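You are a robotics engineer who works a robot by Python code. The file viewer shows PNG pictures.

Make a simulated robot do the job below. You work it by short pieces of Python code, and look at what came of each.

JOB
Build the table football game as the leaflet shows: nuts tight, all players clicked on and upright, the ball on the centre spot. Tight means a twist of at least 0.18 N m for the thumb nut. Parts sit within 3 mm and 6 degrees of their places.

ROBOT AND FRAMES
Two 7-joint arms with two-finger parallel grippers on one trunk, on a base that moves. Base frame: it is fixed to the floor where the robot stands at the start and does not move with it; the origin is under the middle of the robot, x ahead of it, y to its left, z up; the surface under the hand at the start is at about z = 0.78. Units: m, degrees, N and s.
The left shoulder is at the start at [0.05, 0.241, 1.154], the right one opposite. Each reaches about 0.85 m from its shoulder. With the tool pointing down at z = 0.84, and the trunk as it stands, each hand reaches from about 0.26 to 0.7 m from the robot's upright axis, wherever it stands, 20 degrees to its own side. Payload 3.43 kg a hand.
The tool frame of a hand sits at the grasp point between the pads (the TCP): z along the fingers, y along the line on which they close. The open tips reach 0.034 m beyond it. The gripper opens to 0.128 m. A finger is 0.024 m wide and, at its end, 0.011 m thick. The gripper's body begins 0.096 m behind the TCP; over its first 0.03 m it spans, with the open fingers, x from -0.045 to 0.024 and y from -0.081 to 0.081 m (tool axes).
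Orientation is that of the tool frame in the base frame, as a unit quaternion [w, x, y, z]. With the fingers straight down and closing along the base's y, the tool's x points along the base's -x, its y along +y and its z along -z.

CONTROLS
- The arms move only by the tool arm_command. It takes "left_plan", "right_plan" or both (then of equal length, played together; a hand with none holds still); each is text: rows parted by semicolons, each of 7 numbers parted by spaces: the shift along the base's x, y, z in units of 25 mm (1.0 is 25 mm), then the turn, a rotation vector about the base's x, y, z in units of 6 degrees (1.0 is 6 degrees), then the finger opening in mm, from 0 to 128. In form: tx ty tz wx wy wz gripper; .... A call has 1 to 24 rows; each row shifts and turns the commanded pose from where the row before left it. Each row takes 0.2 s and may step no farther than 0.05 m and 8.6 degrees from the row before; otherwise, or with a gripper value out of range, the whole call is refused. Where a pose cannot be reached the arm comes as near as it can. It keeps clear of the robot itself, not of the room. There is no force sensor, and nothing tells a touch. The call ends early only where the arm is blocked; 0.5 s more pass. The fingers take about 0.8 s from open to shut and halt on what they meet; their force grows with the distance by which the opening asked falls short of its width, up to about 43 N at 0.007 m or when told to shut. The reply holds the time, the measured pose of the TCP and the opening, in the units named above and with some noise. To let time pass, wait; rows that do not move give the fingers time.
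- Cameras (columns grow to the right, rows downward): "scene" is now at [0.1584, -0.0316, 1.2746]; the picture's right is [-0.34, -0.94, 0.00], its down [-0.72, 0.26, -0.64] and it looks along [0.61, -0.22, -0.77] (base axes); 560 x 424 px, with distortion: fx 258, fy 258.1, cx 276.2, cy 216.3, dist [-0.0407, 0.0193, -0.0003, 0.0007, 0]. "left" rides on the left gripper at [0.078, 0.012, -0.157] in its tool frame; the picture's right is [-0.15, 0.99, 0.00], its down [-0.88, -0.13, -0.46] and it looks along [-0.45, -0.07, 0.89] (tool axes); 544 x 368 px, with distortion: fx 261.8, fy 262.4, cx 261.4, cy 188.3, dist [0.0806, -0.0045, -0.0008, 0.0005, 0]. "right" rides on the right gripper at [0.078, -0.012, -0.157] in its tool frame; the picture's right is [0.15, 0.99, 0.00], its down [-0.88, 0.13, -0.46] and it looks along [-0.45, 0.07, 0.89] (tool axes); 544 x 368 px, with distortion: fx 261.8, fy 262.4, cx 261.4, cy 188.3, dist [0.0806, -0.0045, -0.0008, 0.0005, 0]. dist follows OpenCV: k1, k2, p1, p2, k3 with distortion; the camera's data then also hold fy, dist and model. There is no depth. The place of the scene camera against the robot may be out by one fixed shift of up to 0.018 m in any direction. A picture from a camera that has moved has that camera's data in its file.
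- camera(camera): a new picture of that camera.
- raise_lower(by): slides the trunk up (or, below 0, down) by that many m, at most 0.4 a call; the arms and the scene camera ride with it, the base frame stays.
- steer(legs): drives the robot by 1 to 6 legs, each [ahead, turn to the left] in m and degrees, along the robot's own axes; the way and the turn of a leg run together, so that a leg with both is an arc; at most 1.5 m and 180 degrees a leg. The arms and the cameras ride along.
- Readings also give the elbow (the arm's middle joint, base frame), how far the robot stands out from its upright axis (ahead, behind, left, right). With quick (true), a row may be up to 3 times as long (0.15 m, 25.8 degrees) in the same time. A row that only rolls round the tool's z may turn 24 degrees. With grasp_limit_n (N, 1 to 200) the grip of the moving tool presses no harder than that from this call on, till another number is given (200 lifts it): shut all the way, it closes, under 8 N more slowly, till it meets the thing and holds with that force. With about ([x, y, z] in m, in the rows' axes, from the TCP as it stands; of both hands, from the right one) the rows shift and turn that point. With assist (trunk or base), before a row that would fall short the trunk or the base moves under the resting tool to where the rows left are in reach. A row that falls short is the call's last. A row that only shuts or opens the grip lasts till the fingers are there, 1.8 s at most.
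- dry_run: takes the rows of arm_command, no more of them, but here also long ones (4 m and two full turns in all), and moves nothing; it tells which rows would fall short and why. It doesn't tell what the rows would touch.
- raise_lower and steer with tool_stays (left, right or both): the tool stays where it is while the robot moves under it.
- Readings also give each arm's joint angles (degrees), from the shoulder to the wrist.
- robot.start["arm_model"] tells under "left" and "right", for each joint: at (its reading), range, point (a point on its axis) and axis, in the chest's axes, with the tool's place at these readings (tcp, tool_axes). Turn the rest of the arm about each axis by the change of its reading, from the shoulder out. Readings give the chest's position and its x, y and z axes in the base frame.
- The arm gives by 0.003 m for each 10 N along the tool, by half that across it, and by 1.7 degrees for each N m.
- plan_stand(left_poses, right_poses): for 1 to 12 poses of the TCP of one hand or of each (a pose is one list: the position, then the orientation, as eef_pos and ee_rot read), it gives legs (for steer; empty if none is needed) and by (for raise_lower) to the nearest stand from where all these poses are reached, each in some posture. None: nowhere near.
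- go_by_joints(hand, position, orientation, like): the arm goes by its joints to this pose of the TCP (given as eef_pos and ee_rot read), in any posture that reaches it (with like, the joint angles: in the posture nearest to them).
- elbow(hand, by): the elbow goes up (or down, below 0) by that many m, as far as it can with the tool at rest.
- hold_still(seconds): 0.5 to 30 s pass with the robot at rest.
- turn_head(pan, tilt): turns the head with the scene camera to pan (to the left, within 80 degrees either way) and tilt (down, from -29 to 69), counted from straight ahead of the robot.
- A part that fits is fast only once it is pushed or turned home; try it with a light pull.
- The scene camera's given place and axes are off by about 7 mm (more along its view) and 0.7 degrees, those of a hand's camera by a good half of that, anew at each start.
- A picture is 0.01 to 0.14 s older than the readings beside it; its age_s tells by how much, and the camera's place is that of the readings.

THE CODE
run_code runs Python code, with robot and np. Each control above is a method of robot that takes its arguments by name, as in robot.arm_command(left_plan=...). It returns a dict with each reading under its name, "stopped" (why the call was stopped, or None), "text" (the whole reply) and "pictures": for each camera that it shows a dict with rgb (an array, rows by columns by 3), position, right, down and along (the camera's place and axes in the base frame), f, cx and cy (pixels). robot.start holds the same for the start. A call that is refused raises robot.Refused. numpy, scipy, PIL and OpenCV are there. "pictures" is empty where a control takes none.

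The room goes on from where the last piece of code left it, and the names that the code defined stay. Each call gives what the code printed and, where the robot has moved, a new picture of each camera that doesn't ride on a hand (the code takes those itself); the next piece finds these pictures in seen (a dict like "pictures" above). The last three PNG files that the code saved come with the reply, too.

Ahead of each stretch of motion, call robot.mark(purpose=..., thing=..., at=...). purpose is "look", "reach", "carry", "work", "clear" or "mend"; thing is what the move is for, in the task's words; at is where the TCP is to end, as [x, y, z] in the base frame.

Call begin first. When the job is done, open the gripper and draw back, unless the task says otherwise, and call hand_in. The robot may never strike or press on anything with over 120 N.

Request:
begin()

```text
The code runs in /workdir/runs/start0.
t: 0.0
left_eef_pos: [0.4813, 0.3081, 1.1004]
left_ee_rot: [0.0, -0.001, 1.0, 0.001]
left_grip_width: 0.1281
left_joint angles: [102.8, 49.3, -74.9, 86.1, 97.4, -115.2, 39.6]
left_elbow: [0.2618, 0.4645, 1.2093]
right_eef_pos: [0.4337, -0.0792, 1.1431]
right_ee_rot: [0.0, 0.0, 1.0, 0.0]
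right_grip_width: 0.1279
right_joint angles: [107.1, 19.9, -71.1, 85.9, -74.2, 115.0, -107.7]
right_elbow: [0.3333, -0.3292, 1.246]
trunk travel left (down, up): [-0.325, 0.076]
robot x, y, heading: [0.0019, -0.0022, -0.0]
stands out: [0.529, 0.28, 0.531, 0.397]
chest position: [0.0007, -0.0004, 1.154]
chest axes: [[1.0, 0.0, 0.0], [0.0, 1.0, 0.0], [0.0, 0.0, 1.0]]
head pan, tilt: [-19.7, 50.0]
at 0 s; pictures: scene
```

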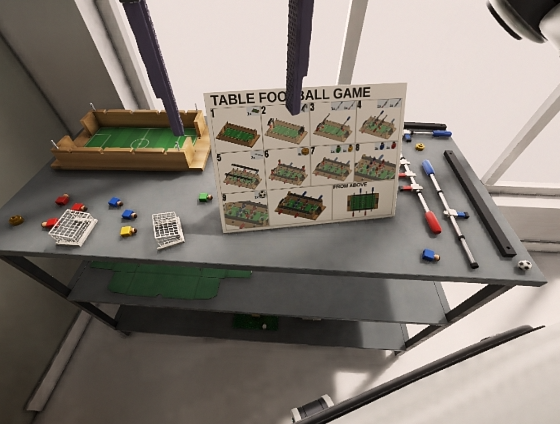

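```python
import cv2, numpy as np
from PIL import Image
print(robot.start.keys())
print(robot.start['arm_model'])
def save(img,name,s=2):
    im=cv2.resize(img,None,fx=s,fy=s,interpolation=cv2.INTER_CUBIC)
    Image.fromarray(im).save(name)
P={}
for c in ['scene','left','right']:
    r=robot.camera(camera=c)
    p=r['pictures'][c]
    P[c]=p
    print(c,{k:v for k,v in p.items() if k!='rgb'})
    save(p['rgb'],c+'.png',2.5)
print(r['text'])
```

```text
dict_keys(['stopped', 'text', 't', 'left_eef_pos', 'left_ee_rot', 'left_grip_width', 'left_joint angles', 'left_elbow', 'right_eef_pos', 'right_ee_rot', 'right_grip_width', 'right_joint angles', 'right_elbow', 'trunk travel left (down, up)', 'robot x, y, heading', 'stands out', 'chest position', 'chest axes', 'head pan, tilt', 'pictures', 'arm_model'])
{'left': {'at': [102.8, 49.31, -74.88, 86.08, 97.37, -115.17, 39.62], 'range': [[-66.0, 170.0], [-23.0, 147.0], [-147.0, 147.0], [2.0, 144.0], [-164.0, 164.0], [-115.0, 115.0], [-172.0, 172.0]], 'point': [[0.05, 0.1767, 0.0], [0.05, 0.2411, 0.0], [0.1091, 0.3117, 0.0134], [0.2602, 0.4636, 0.0531], [0.339, 0.4243, 0.0963], [0.4814, 0.3068, 0.1831], [0.4814, 0.3067, 0.1281]], 'axis': [[0.0, -1.0, 0.0], [-0.2216, 0.0, 0.9751], [-0.6358, -0.7582, -0.1445], [0.4068, -0.17, -0.8976], [-0.6979, 0.5761, -0.4254], [-0.6368, -0.7711, 0.0004], [0.0001, 0.0004, 1.0]], 'slides': [False, False, False, False, False, False, False], 'tcp': [0.4814, 0.3067, -0.0529], 'tool_axes': [[-1.0, -0.0013, 0.0001], [-0.0013, 1.0, -0.0004], [-0.0001, -0.0004, -1.0]]}, 'right': {'at': [107.07, 19.87, -71.06, 85.88, -74.23, 115.04, -107.74], 'range': [[-66.0, 170.0], [-23.0, 147.0], [-147.0, 147.0], [2.0, 144.0], [-164.0, 164.0], [-115.0, 115.0], [-172.0, 172.0]], 'point': [[0.05, -0.1768, 0.0], [0.05, -0.2412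, 0.0], [0.1336, -0.2728, 0.0257], [0.3329, -0.3287, 0.0937], [0.3771, -0.2539, 0.1392], [0.4334, -0.0779, 0.2256], [0.4334, -0.0779, 0.1706]], 'axis': [[0.0, -1.0, 0.0], [0.2935, 0.0, -0.956], [0.899, -0.3399, 0.276], [-0.3831, -0.3052, 0.8718], [0.2762, 0.8628, 0.4234], [-0.9524, 0.3048, 0.0], [0.0, 0.0001, -1.0]], 'slides': [False, False, False, False, False, False, False], 'tcp': [0.4334, -0.0779, -0.0104], 'tool_axes': [[-1.0, 0.0001, 0.0], [0.0001, 1.0, 0.0001], [0.0, 0.0001, -1.0]]}}
scene {'position': array([ 0.1584, -0.0316,  1.2746]), 'right': array([-0.3363, -0.9418,  0.    ]), 'down': array([-0.721 ,  0.2575, -0.6433]), 'along': array([ 0.6059, -0.2163, -0.7656]), 'f': 258.0, 'cx': 276.2, 'cy': 216.3, 'fy': 258.1, 'dist': array([-0.0407,  0.0193, -0.0003,  0.0007,  0.    ]), 'model': 'radial', 'age_s': 0.018}
left {'position': array([0.4044, 0.3188, 1.2582]), 'right': array([ 0.1447,  0.9895, -0.0018]), 'down': array([ 0.881 , -0.1281,  0.4557]), 'along': array([ 0.4506, -0.0675, -0.8901]), 'f': 261.8, 'cx': 261.4, 'cy': 188.3, 'fy': 262.4, 'dist': array([ 0.0806, -0.0045, -0.0008,  0.0005,  0.    ]), 'model': 'radial', 'age_s': 0.039}
right {'position': array([ 0.3545, -0.0882,  1.3005]), 'right': array([-1.465e-01,  9.892e-01, -2.000e-04]), 'down': array([0.8806, 0.1306, 0.4556]), 'along': array([ 0.4506,  0.0665, -0.8902]), 'f': 261.8, 'cx': 261.4, 'cy': 188.3, 'fy': 262.4, 'dist': array([ 0.0806, -0.0045, -0.0008,  0.0005,  0.    ]), 'model': 'radial', 'age_s': 0.024}
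taken
at 0 s; pictures: scene.png, left.png, right.png
```

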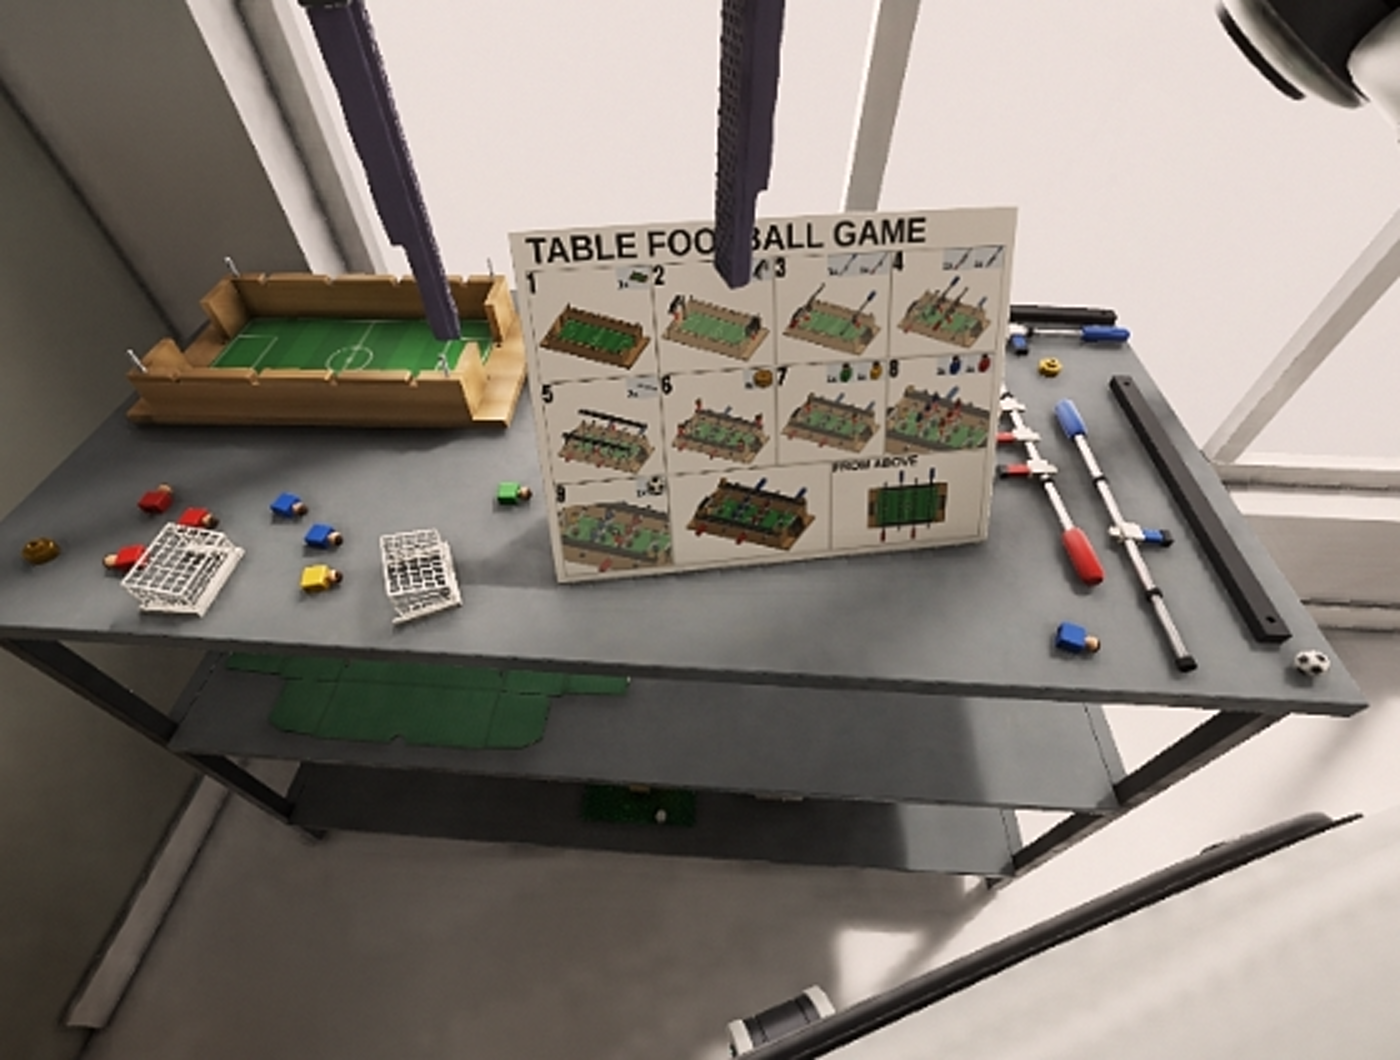

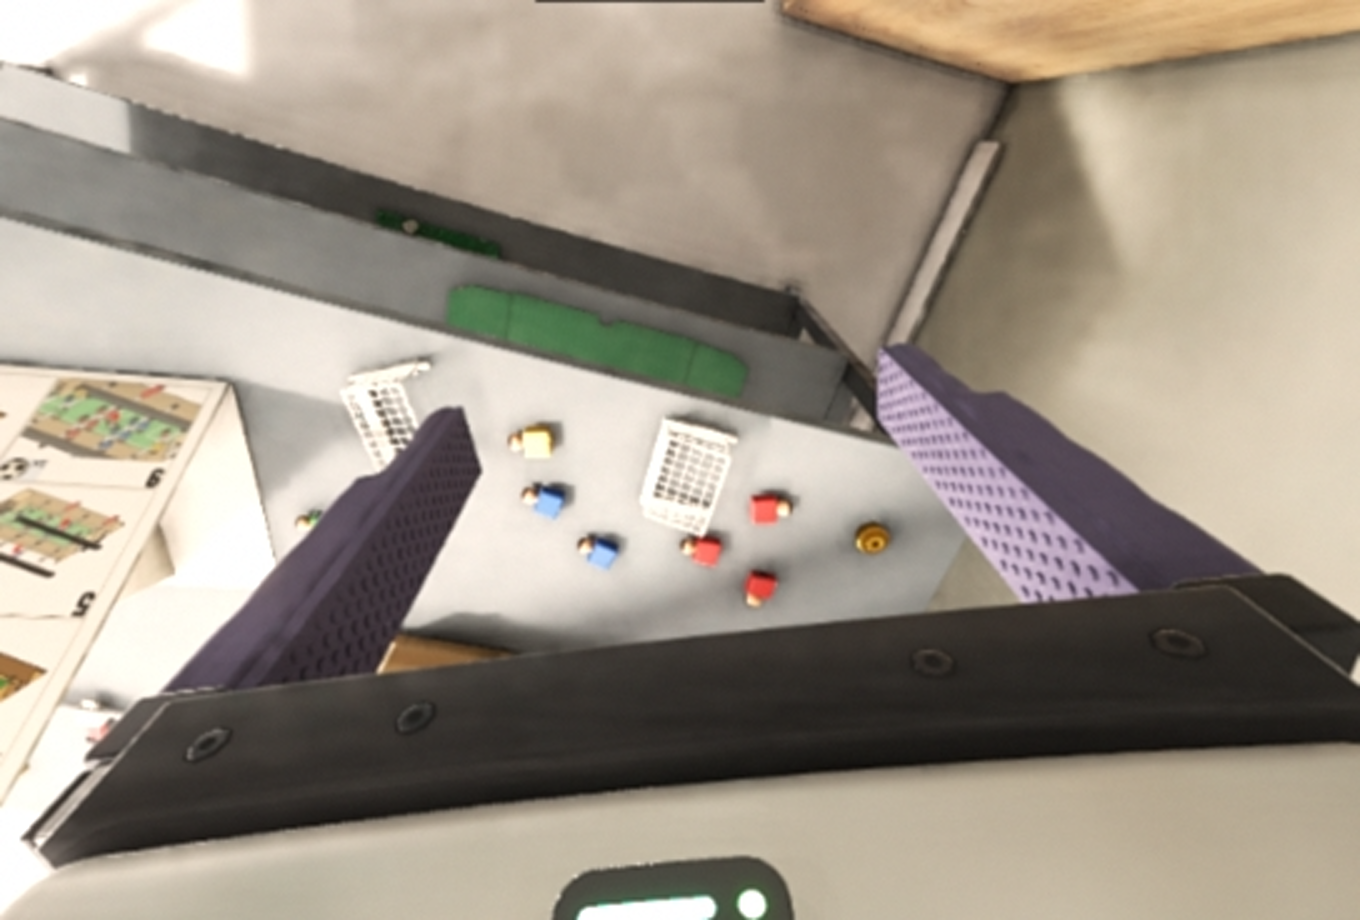

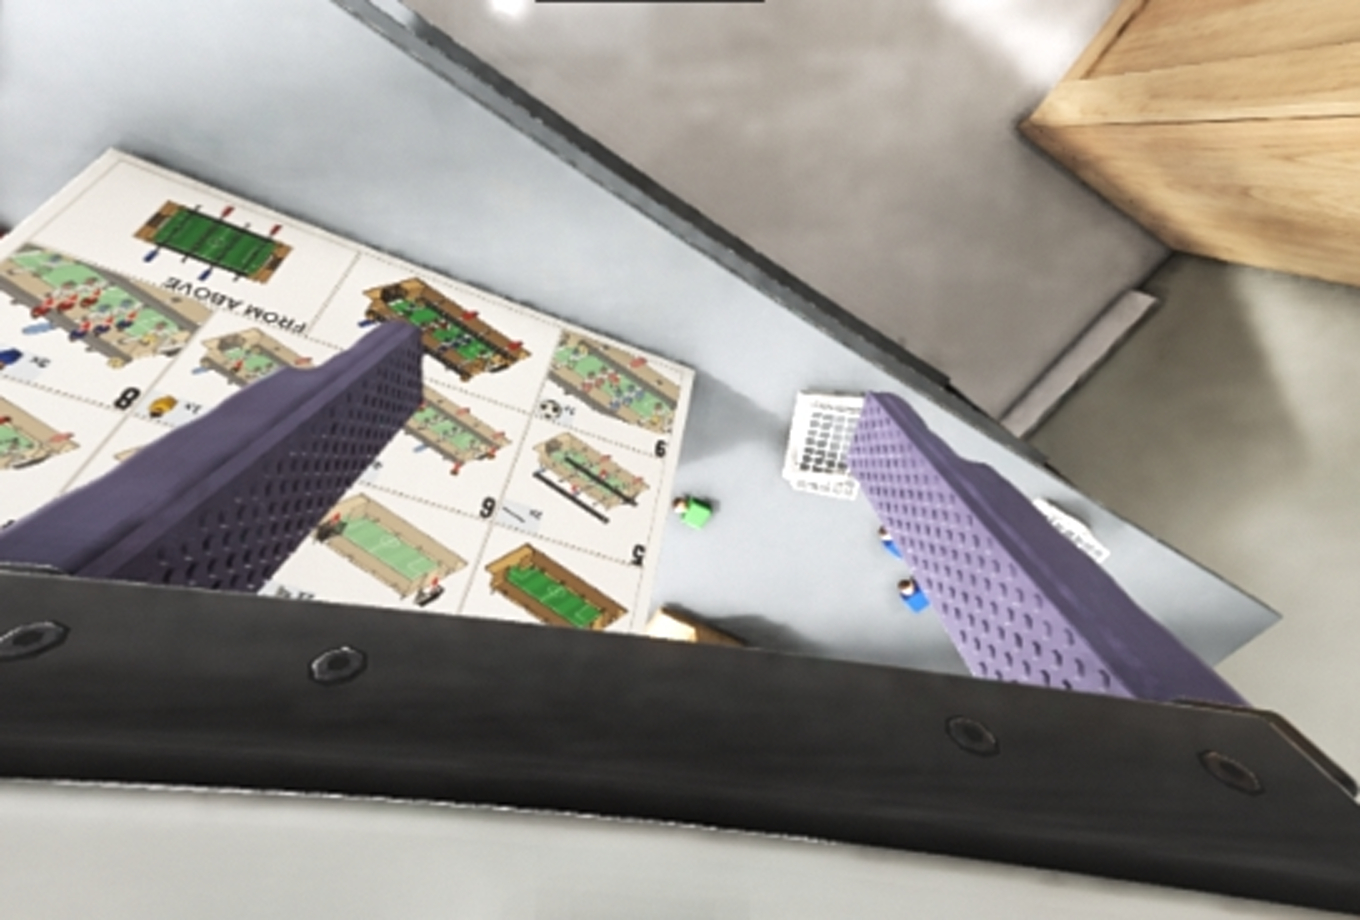

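```python
from scipy.spatial.transform import Rotation as Rot
np.set_printoptions(precision=4,suppress=True,linewidth=160)
def K_of(p): return np.array([[p['f'],0,p['cx']],[0,p.get('fy',p['f']),p['cy']],[0,0,1.]])
def R_of(p):
    R=np.array([p['right'],p['down'],p['along']]).T
    u,s,vt=np.linalg.svd(R); return u@vt
def rays(p,uv):
    uv=np.array(uv,float).reshape(-1,1,2)
    n=cv2.undistortPointsIter(uv,K_of(p),np.array(p['dist'],float),None,None,(cv2.TERM_CRITERIA_COUNT|cv2.TERM_CRITERIA_EPS,50,1e-9)).reshape(-1,2)
    d=np.c_[n,np.ones(len(n))]@R_of(p).T
    return d/np.linalg.norm(d,axis=1,keepdims=True)
def bp(p,uv,z):
    d=rays(p,uv); t=(z-p['position'][2])/d[:,2]
    o=p['position']+d*t[:,None]
    return o[0] if np.ndim(uv)==1 else o
def proj(p,X):
    X=np.array(X,float); one=X.ndim==1
    Xc=(X.reshape(-1,3)-p['position'])@R_of(p)
    x=Xc[:,0]/Xc[:,2]; y=Xc[:,1]/Xc[:,2]
    k1,k2,p1,p2,k3=p['dist']
    r2=x*x+y*y; f=1+k1*r2+k2*r2*r2+k3*r2**3
    xd=x*f+2*p1*x*y+p2*(r2+2*x*x); yd=y*f+p1*(r2+2*y*y)+2*p2*x*y
    uv=np.c_[xd*p['f']+p['cx'],yd*p.get('fy',p['f'])+p['cy']]
    uv[(Xc[:,2]<=0)|(r2>4)]=-1e4
    return uv[0] if one else uv
def tri(obs):
    A=np.zeros((3,3));b=np.zeros(3);ds=[]
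    for p,uv in obs:
        d=rays(p,uv)[0];M=np.eye(3)-np.outer(d,d);A+=M;b+=M@p['position'];ds.append((M,p['position']))
    X=np.linalg.solve(A,b)
    return X,[float(np.linalg.norm(M@(X-o))) for M,o in ds]
def shot(c,n=4):
    ims=[];ps=[]
    for i in range(n):
        r=robot.camera(camera=c); p=r['pictures'][c]; ims.append(p['rgb'].astype(np.float32)); ps.append(p)
    p=dict(p); p['rgb']=np.clip(np.mean(ims,0)+.5,0,255).astype(np.uint8)
    for k in ['position','right','down','along']: p[k]=np.mean([q[k] for q in ps],0)
    p['r']={k:v for k,v in r.items() if k not in('pictures','text')}
    return p
def crop(p,box,name,s=6,grid=True,gamma=1.0,pts=None):
    im=p['rgb'] if isinstance(p,dict) else p
    x0,y0,x1,y1=[int(v) for v in box]
    x0=max(x0,0);y0=max(y0,0);x1=min(x1,im.shape[1]);y1=min(y1,im.shape[0])
    c=cv2.resize(im[y0:y1,x0:x1],None,fx=s,fy=s,interpolation=cv2.INTER_CUBIC)
    if gamma!=1: c=(255*(c/255.)**gamma).astype(np.uint8)
    c=np.ascontiguousarray(c)
    if grid:
        st=10 if s>=5 else 20 if s>=3 else 50
        for x in range((x0//st+1)*st,x1,st):
            X=int((x-x0+.5)*s); cv2.line(c,(X,0),(X,8),(255,0,255),1); cv2.putText(c,str(x),(X-12,20),0,.4,(255,0,255),1)
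        for y in range((y0//st+1)*st,y1,st):
            Y=int((y-y0+.5)*s); cv2.line(c,(0,Y),(8,Y),(255,0,255),1); cv2.putText(c,str(y),(10,Y+4),0,.4,(255,0,255),1)
    if pts is not None:
        for u,v in np.array(pts).reshape(-1,2):
            cv2.drawMarker(c,(int((u-x0+.5)*s),int((v-y0+.5)*s)),(0,255,255),cv2.MARKER_CROSS,9,1)
    if name: Image.fromarray(c).save(name)
    return c
S0=shot('scene',8);L0=shot('left',6);R0=shot('right',6)
for nm,uv in dict(fr=(546.5,282.5),fl=(0,251),goal1=(73,235),goal2=(169,236),nut=(16,220),caseFL=(51,169),caseFR=(204,170),leafBL=(223,232.5),leafBR=(395,216),ball=(524,266),railA=(508,254),railB=(448,153),backr=(450,135)).items():
    print(nm,bp(S0,uv,0.78))
crop(S0,(195,75,415,240),'a.png',6,False)
crop(S0,(380,100,560,290),'b.png',6)
crop(S0,(0,90,230,260),'c.png',6)
```

```text
fr [ 0.189  -0.6428  0.78  ]
fl [0.665  0.4614 0.78  ]
goal1 [0.6588 0.3088 0.78  ]
goal2 [0.5778 0.0884 0.78  ]
nut [0.7597 0.4535 0.78  ]
caseFL [0.9564 0.4102 0.78  ]
caseFR [ 0.7905 -0.03    0.78  ]
leafBL [ 0.545 -0.035  0.78 ]
leafBR [ 0.4499 -0.454   0.78  ]
ball [ 0.233  -0.6348  0.78  ]
railA [ 0.2676 -0.6288  0.78  ]
railB [ 0.6142 -0.7802  0.78  ]
backr [ 0.6942 -0.8646  0.78  ]
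at 0 s; pictures: a.png, b.png, c.png
```

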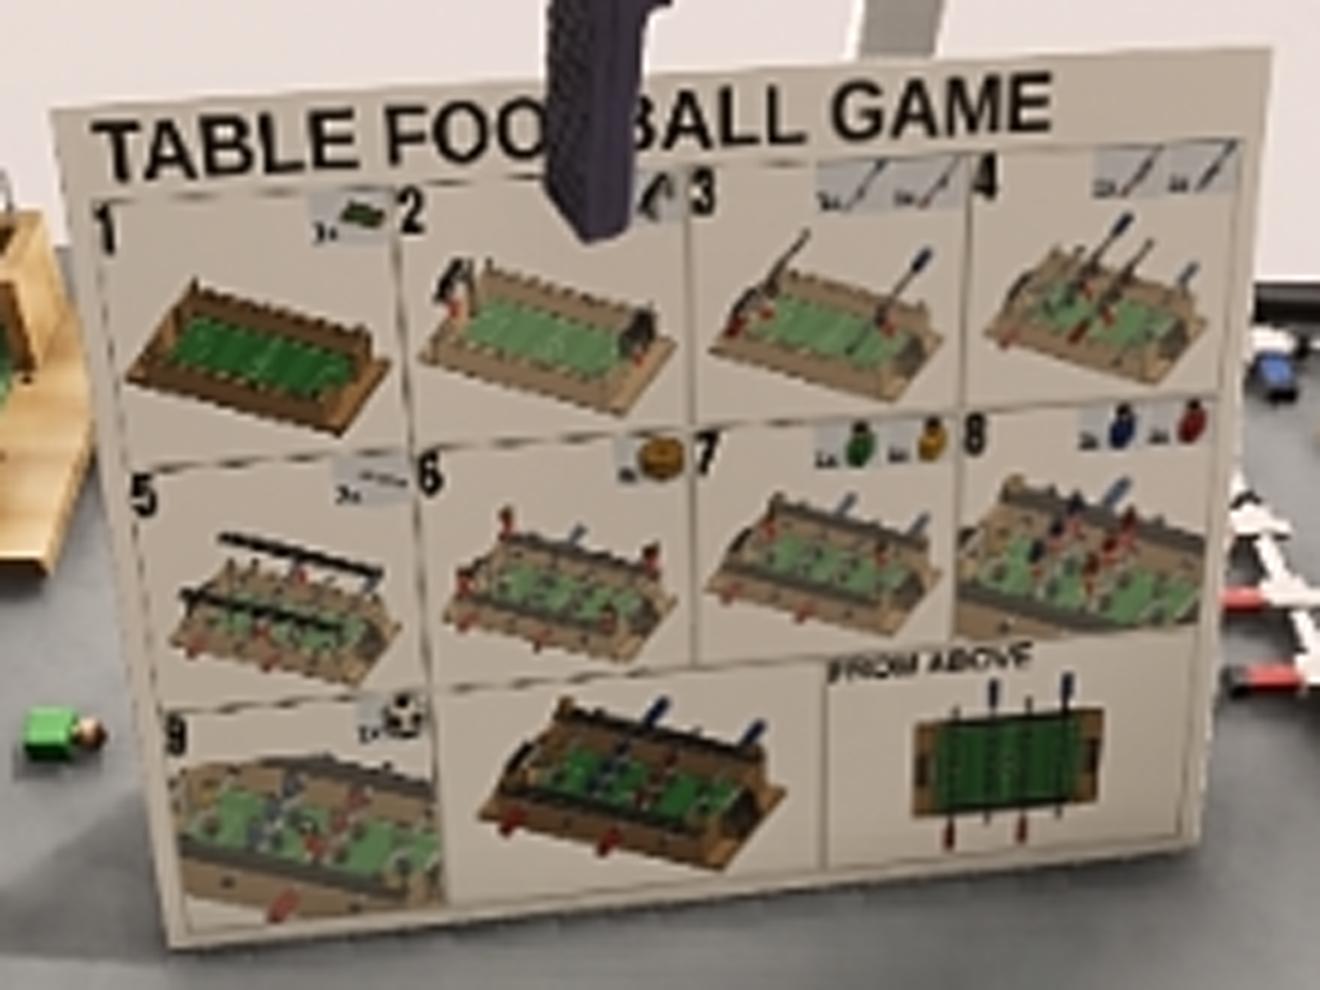

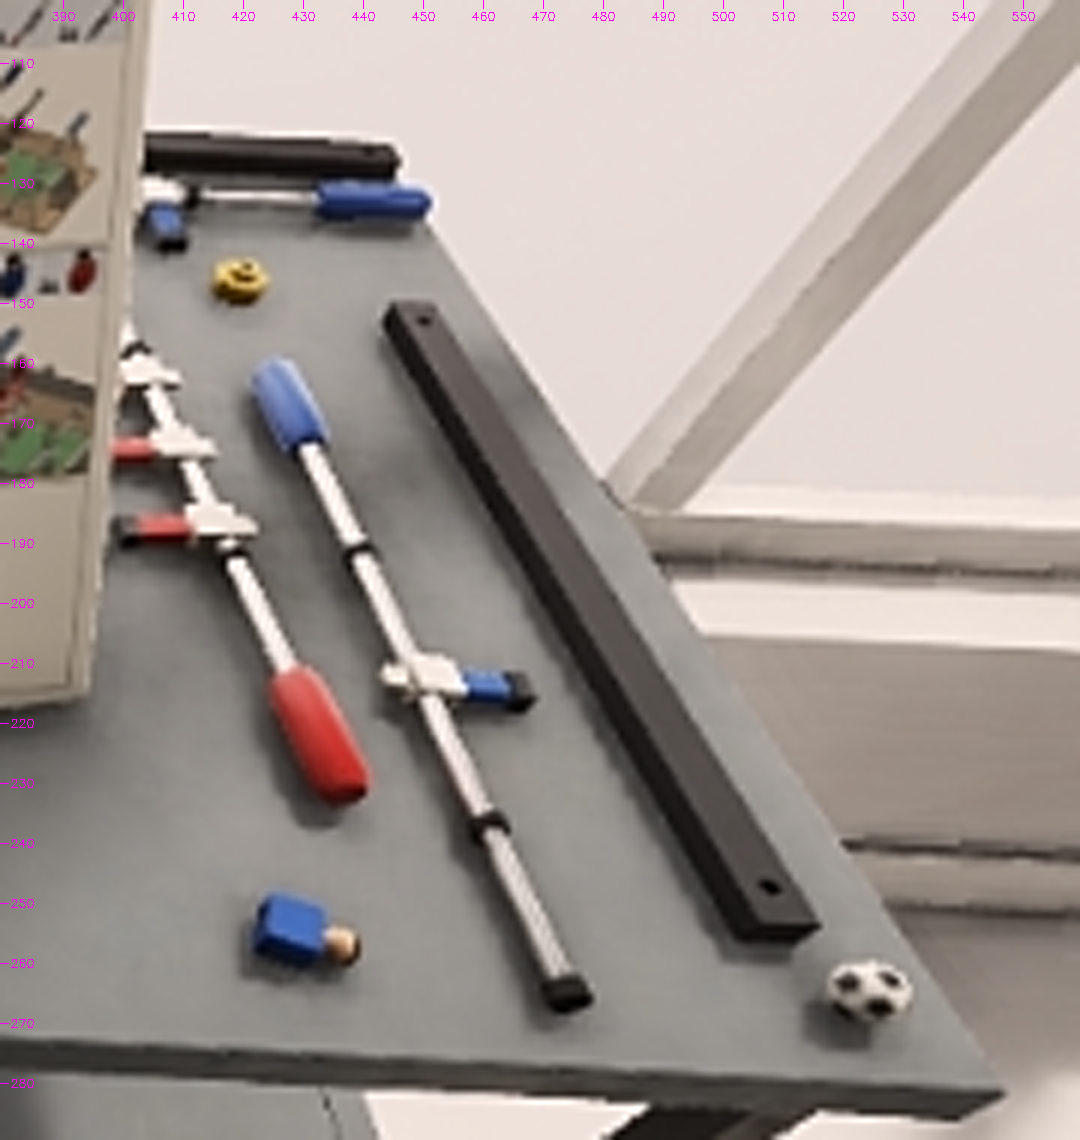

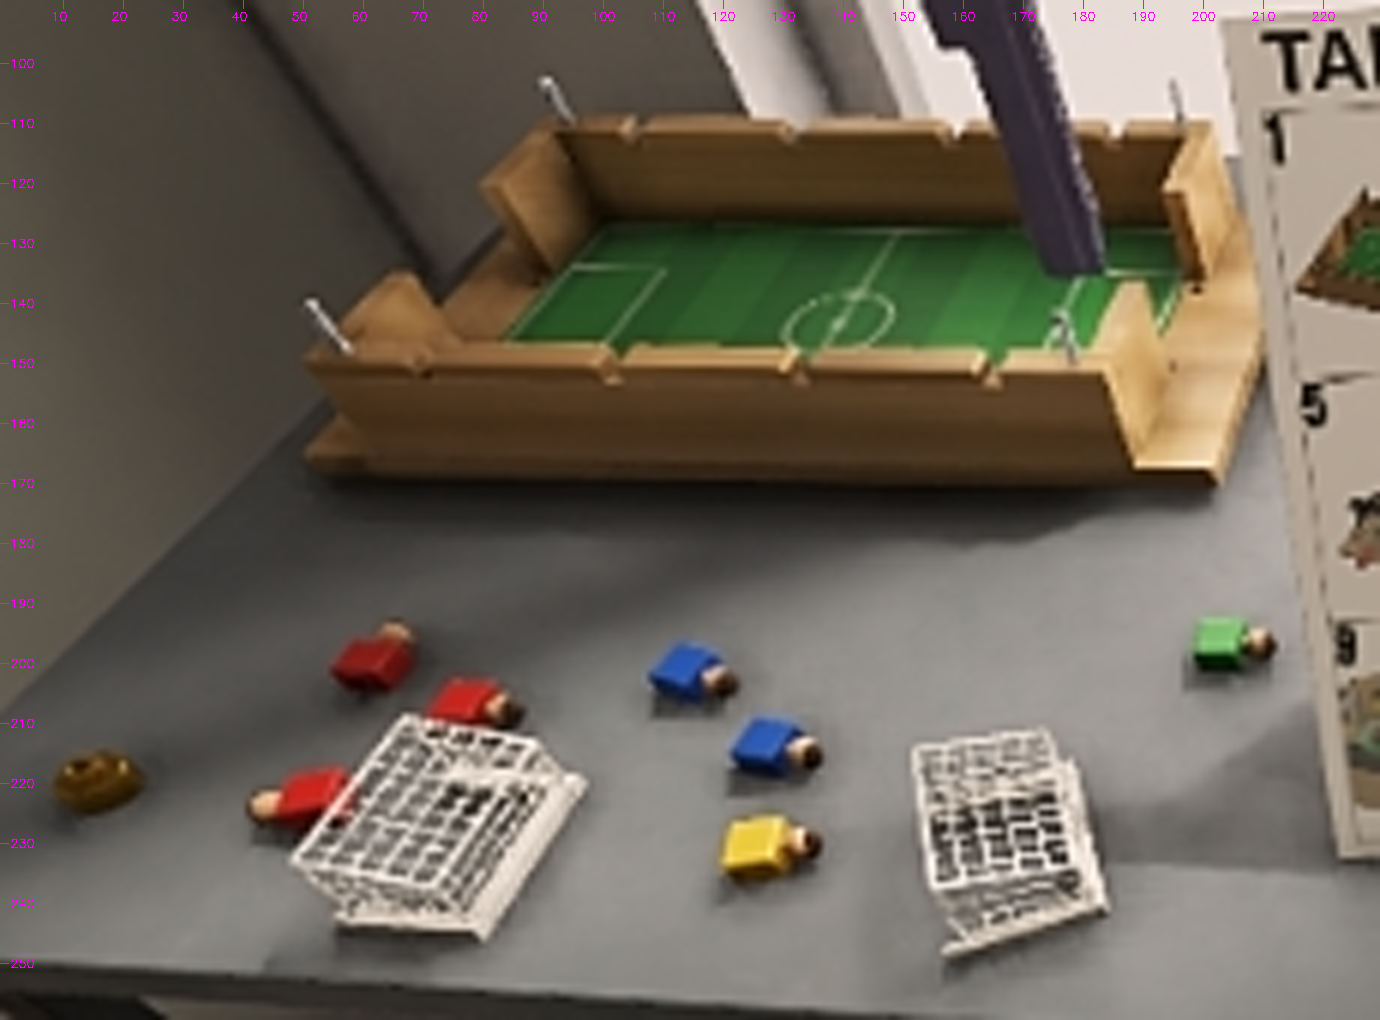

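```python
robot.mark(purpose='look',thing='the room around the table',at=[0.4337,-0.0792,1.1431])
r=robot.turn_head(pan=45,tilt=45)
S1=shot('scene',4); save(S1['rgb'],'a.png',2)
r=robot.turn_head(pan=-70,tilt=40)
S2=shot('scene',4); save(S2['rgb'],'b.png',2)
print(r['text'])
for p in (S1,S2): print(p['position'],p['along'])
```

```text
t: 4.1
left_eef_pos: [0.4812, 0.3081, 1.1004]
left_ee_rot: [0.0, -0.001, 1.0, 0.001]
left_grip_width: 0.1281
left_joint angles: [102.8, 49.3, -74.9, 86.1, 97.4, -115.2, 39.6]
left_elbow: [0.2618, 0.4645, 1.2093]
right_eef_pos: [0.4337, -0.0792, 1.1431]
right_ee_rot: [0.0, 0.0, 1.0, 0.0]
right_grip_width: 0.1279
right_joint angles: [107.1, 19.9, -71.1, 85.9, -74.2, 115.0, -107.7]
right_elbow: [0.3333, -0.3292, 1.246]
trunk travel left (down, up): [-0.325, 0.076]
robot x, y, heading: [0.0019, -0.0022, -0.0]
stands out: [0.529, 0.28, 0.531, 0.397]
chest position: [0.0007, -0.0004, 1.154]
chest axes: [[1.0, 0.0, 0.0], [0.0, 1.0, 0.0], [0.0, 0.0, 1.0]]
head pan, tilt: [-70.0, 40.0]
[0.1407 0.0705 1.2831] [ 0.5011  0.5003 -0.7061]
[ 0.1059 -0.0988  1.2919] [ 0.2618 -0.7199 -0.6429]
at 4 s; pictures: scene, a.png, b.png
```

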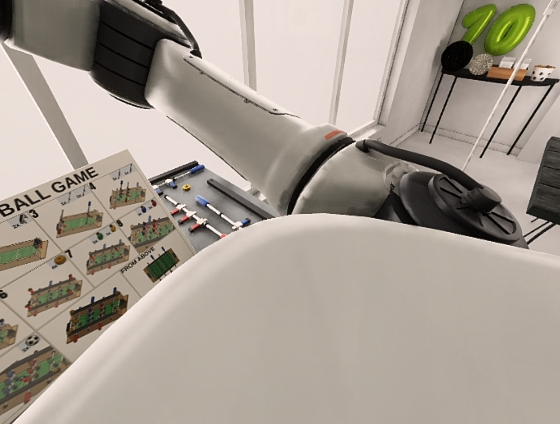

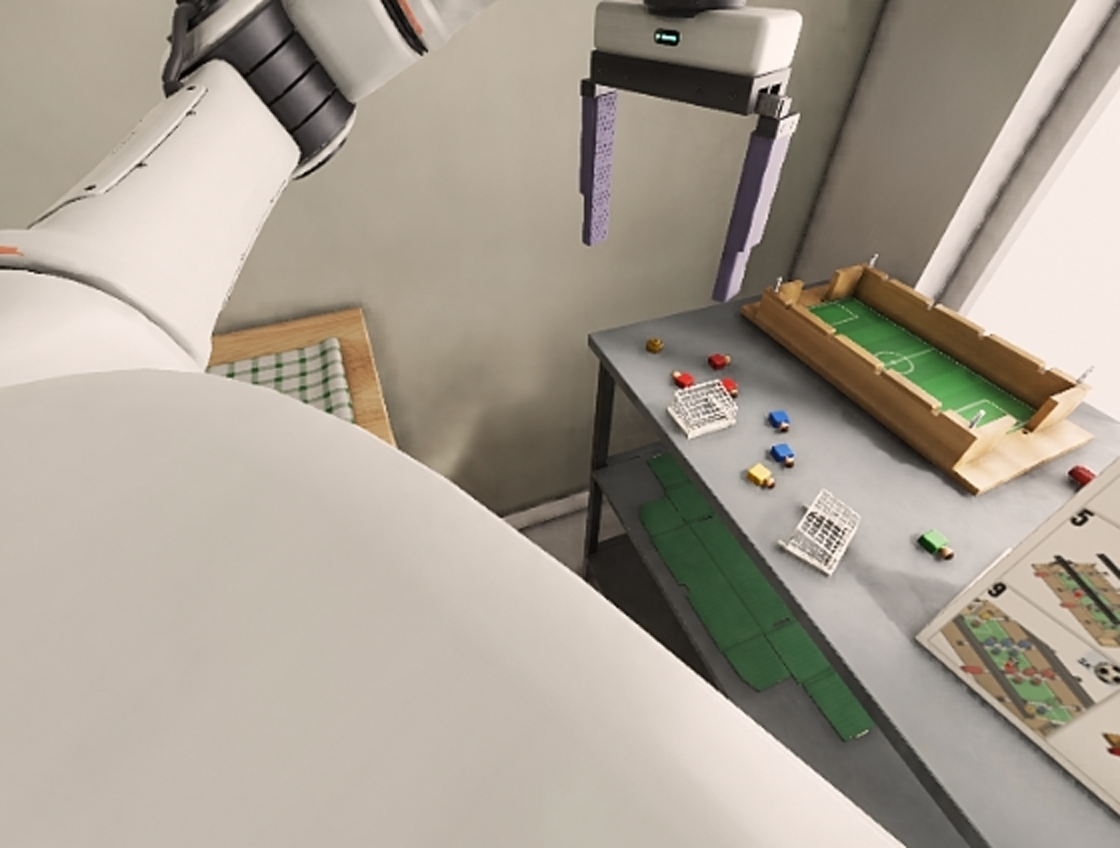

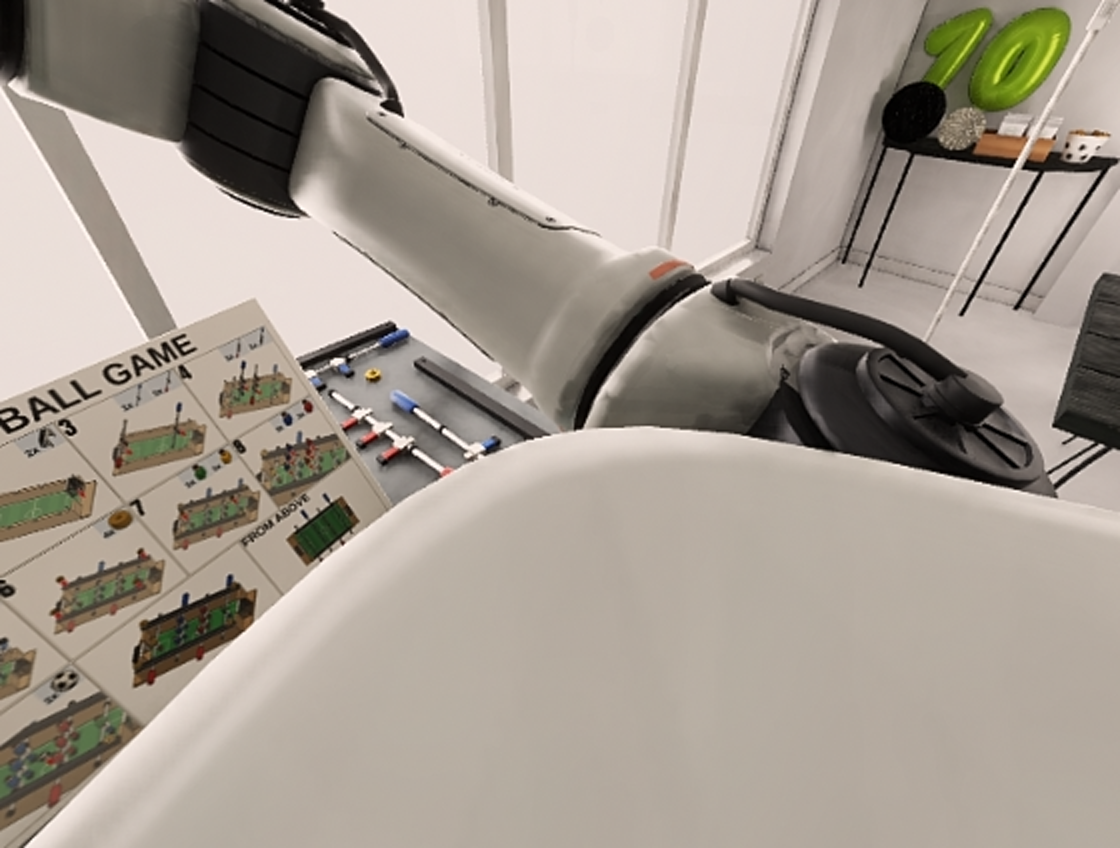

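```python
print('table FL corner',tri([(S1,(294,167.5)),(R0,(512.5,246.5))]))
print('leaf BL',tri([(S0,(223,232.5)),(S1,(458.5,319)),(R0,(278.5,148.5)),(L0,(92,152))]))
print('leaf BR',tri([(S0,(394.3,215.5)),(R0,(44,59.5)),(S2,(195,252))]))
print('leaf TR',tri([(S0,(406.5,82.5)),(S2,(127.5,149))]))
print('nut',tri([(S0,(15.5,219.5)),(S1,(327,172.5)),(L0,(349,215.5))]))
print('yellow',tri([(S0,(125.5,230.5)),(S1,(379,237)),(L0,(214.5,176.5))]))
print('green',tri([(S0,(202.5,196.5)),(S1,(466,271)),(R0,(279,204.5))]))
for nm,uv in dict(wallfloor1=(254,262),wallfloor2=(292,252)).items(): print(nm,bp(S1,uv,0.0))
print('side table corner', rays(S1,(180,154)), tri([(S1,(180,154)),(L0,(405,33)),(R0,(408,50))]))
print('wall floor L0',bp(L0,(352,140),0),bp(L0,(392,58),0))
crop(S1,(280,110,560,330),'a.png',5)
crop(L0,(100,110,400,280),'b.png',5)
crop(R0,(0,40,300,260),'c.png',5)
```

```text
table FL corner (array([0.6603, 0.51  , 0.8195]), [0.0022722241486098638, 0.002272224148610263])
leaf BL (array([ 0.5292, -0.0287,  0.7889]), [0.009284542590632109, 0.010858234254471336, 0.009997661596822282, 0.013465665737708606])
leaf BR (array([ 0.4225, -0.4128,  0.8358]), [0.0055588609970913345, 0.0009232854059857149, 0.006346142439754512])
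leaf TR (array([ 0.5995, -0.4845,  1.0424]), [0.00043554254308425674, 0.00043554254308441286])
nut (array([0.7438, 0.4484, 0.7897]), [0.006418767405981684, 0.007184221958200428, 0.013570061132136275])
yellow (array([0.6138, 0.1869, 0.79  ]), [0.006936040688723853, 0.006201166285716047, 0.013035774657263183])
green (array([ 0.6321, -0.0075,  0.8238]), [0.0035962640700660333, 0.0052375812900889935, 0.004090321877372317])
wallfloor1 [0.683  0.7999 0.    ]
wallfloor2 [0.899  0.6894 0.    ]
side table corner [[ 0.3259  0.8102 -0.4873]] (array([0.3225, 0.2202, 1.1307]), [0.11738438890126245, 0.16524838847210507, 0.20648195373827316])
wall floor L0 [0.8439 0.6986 0.    ] [0.5165 0.8513 0.    ]
at 4 s; pictures: a.png, b.png, c.png
```

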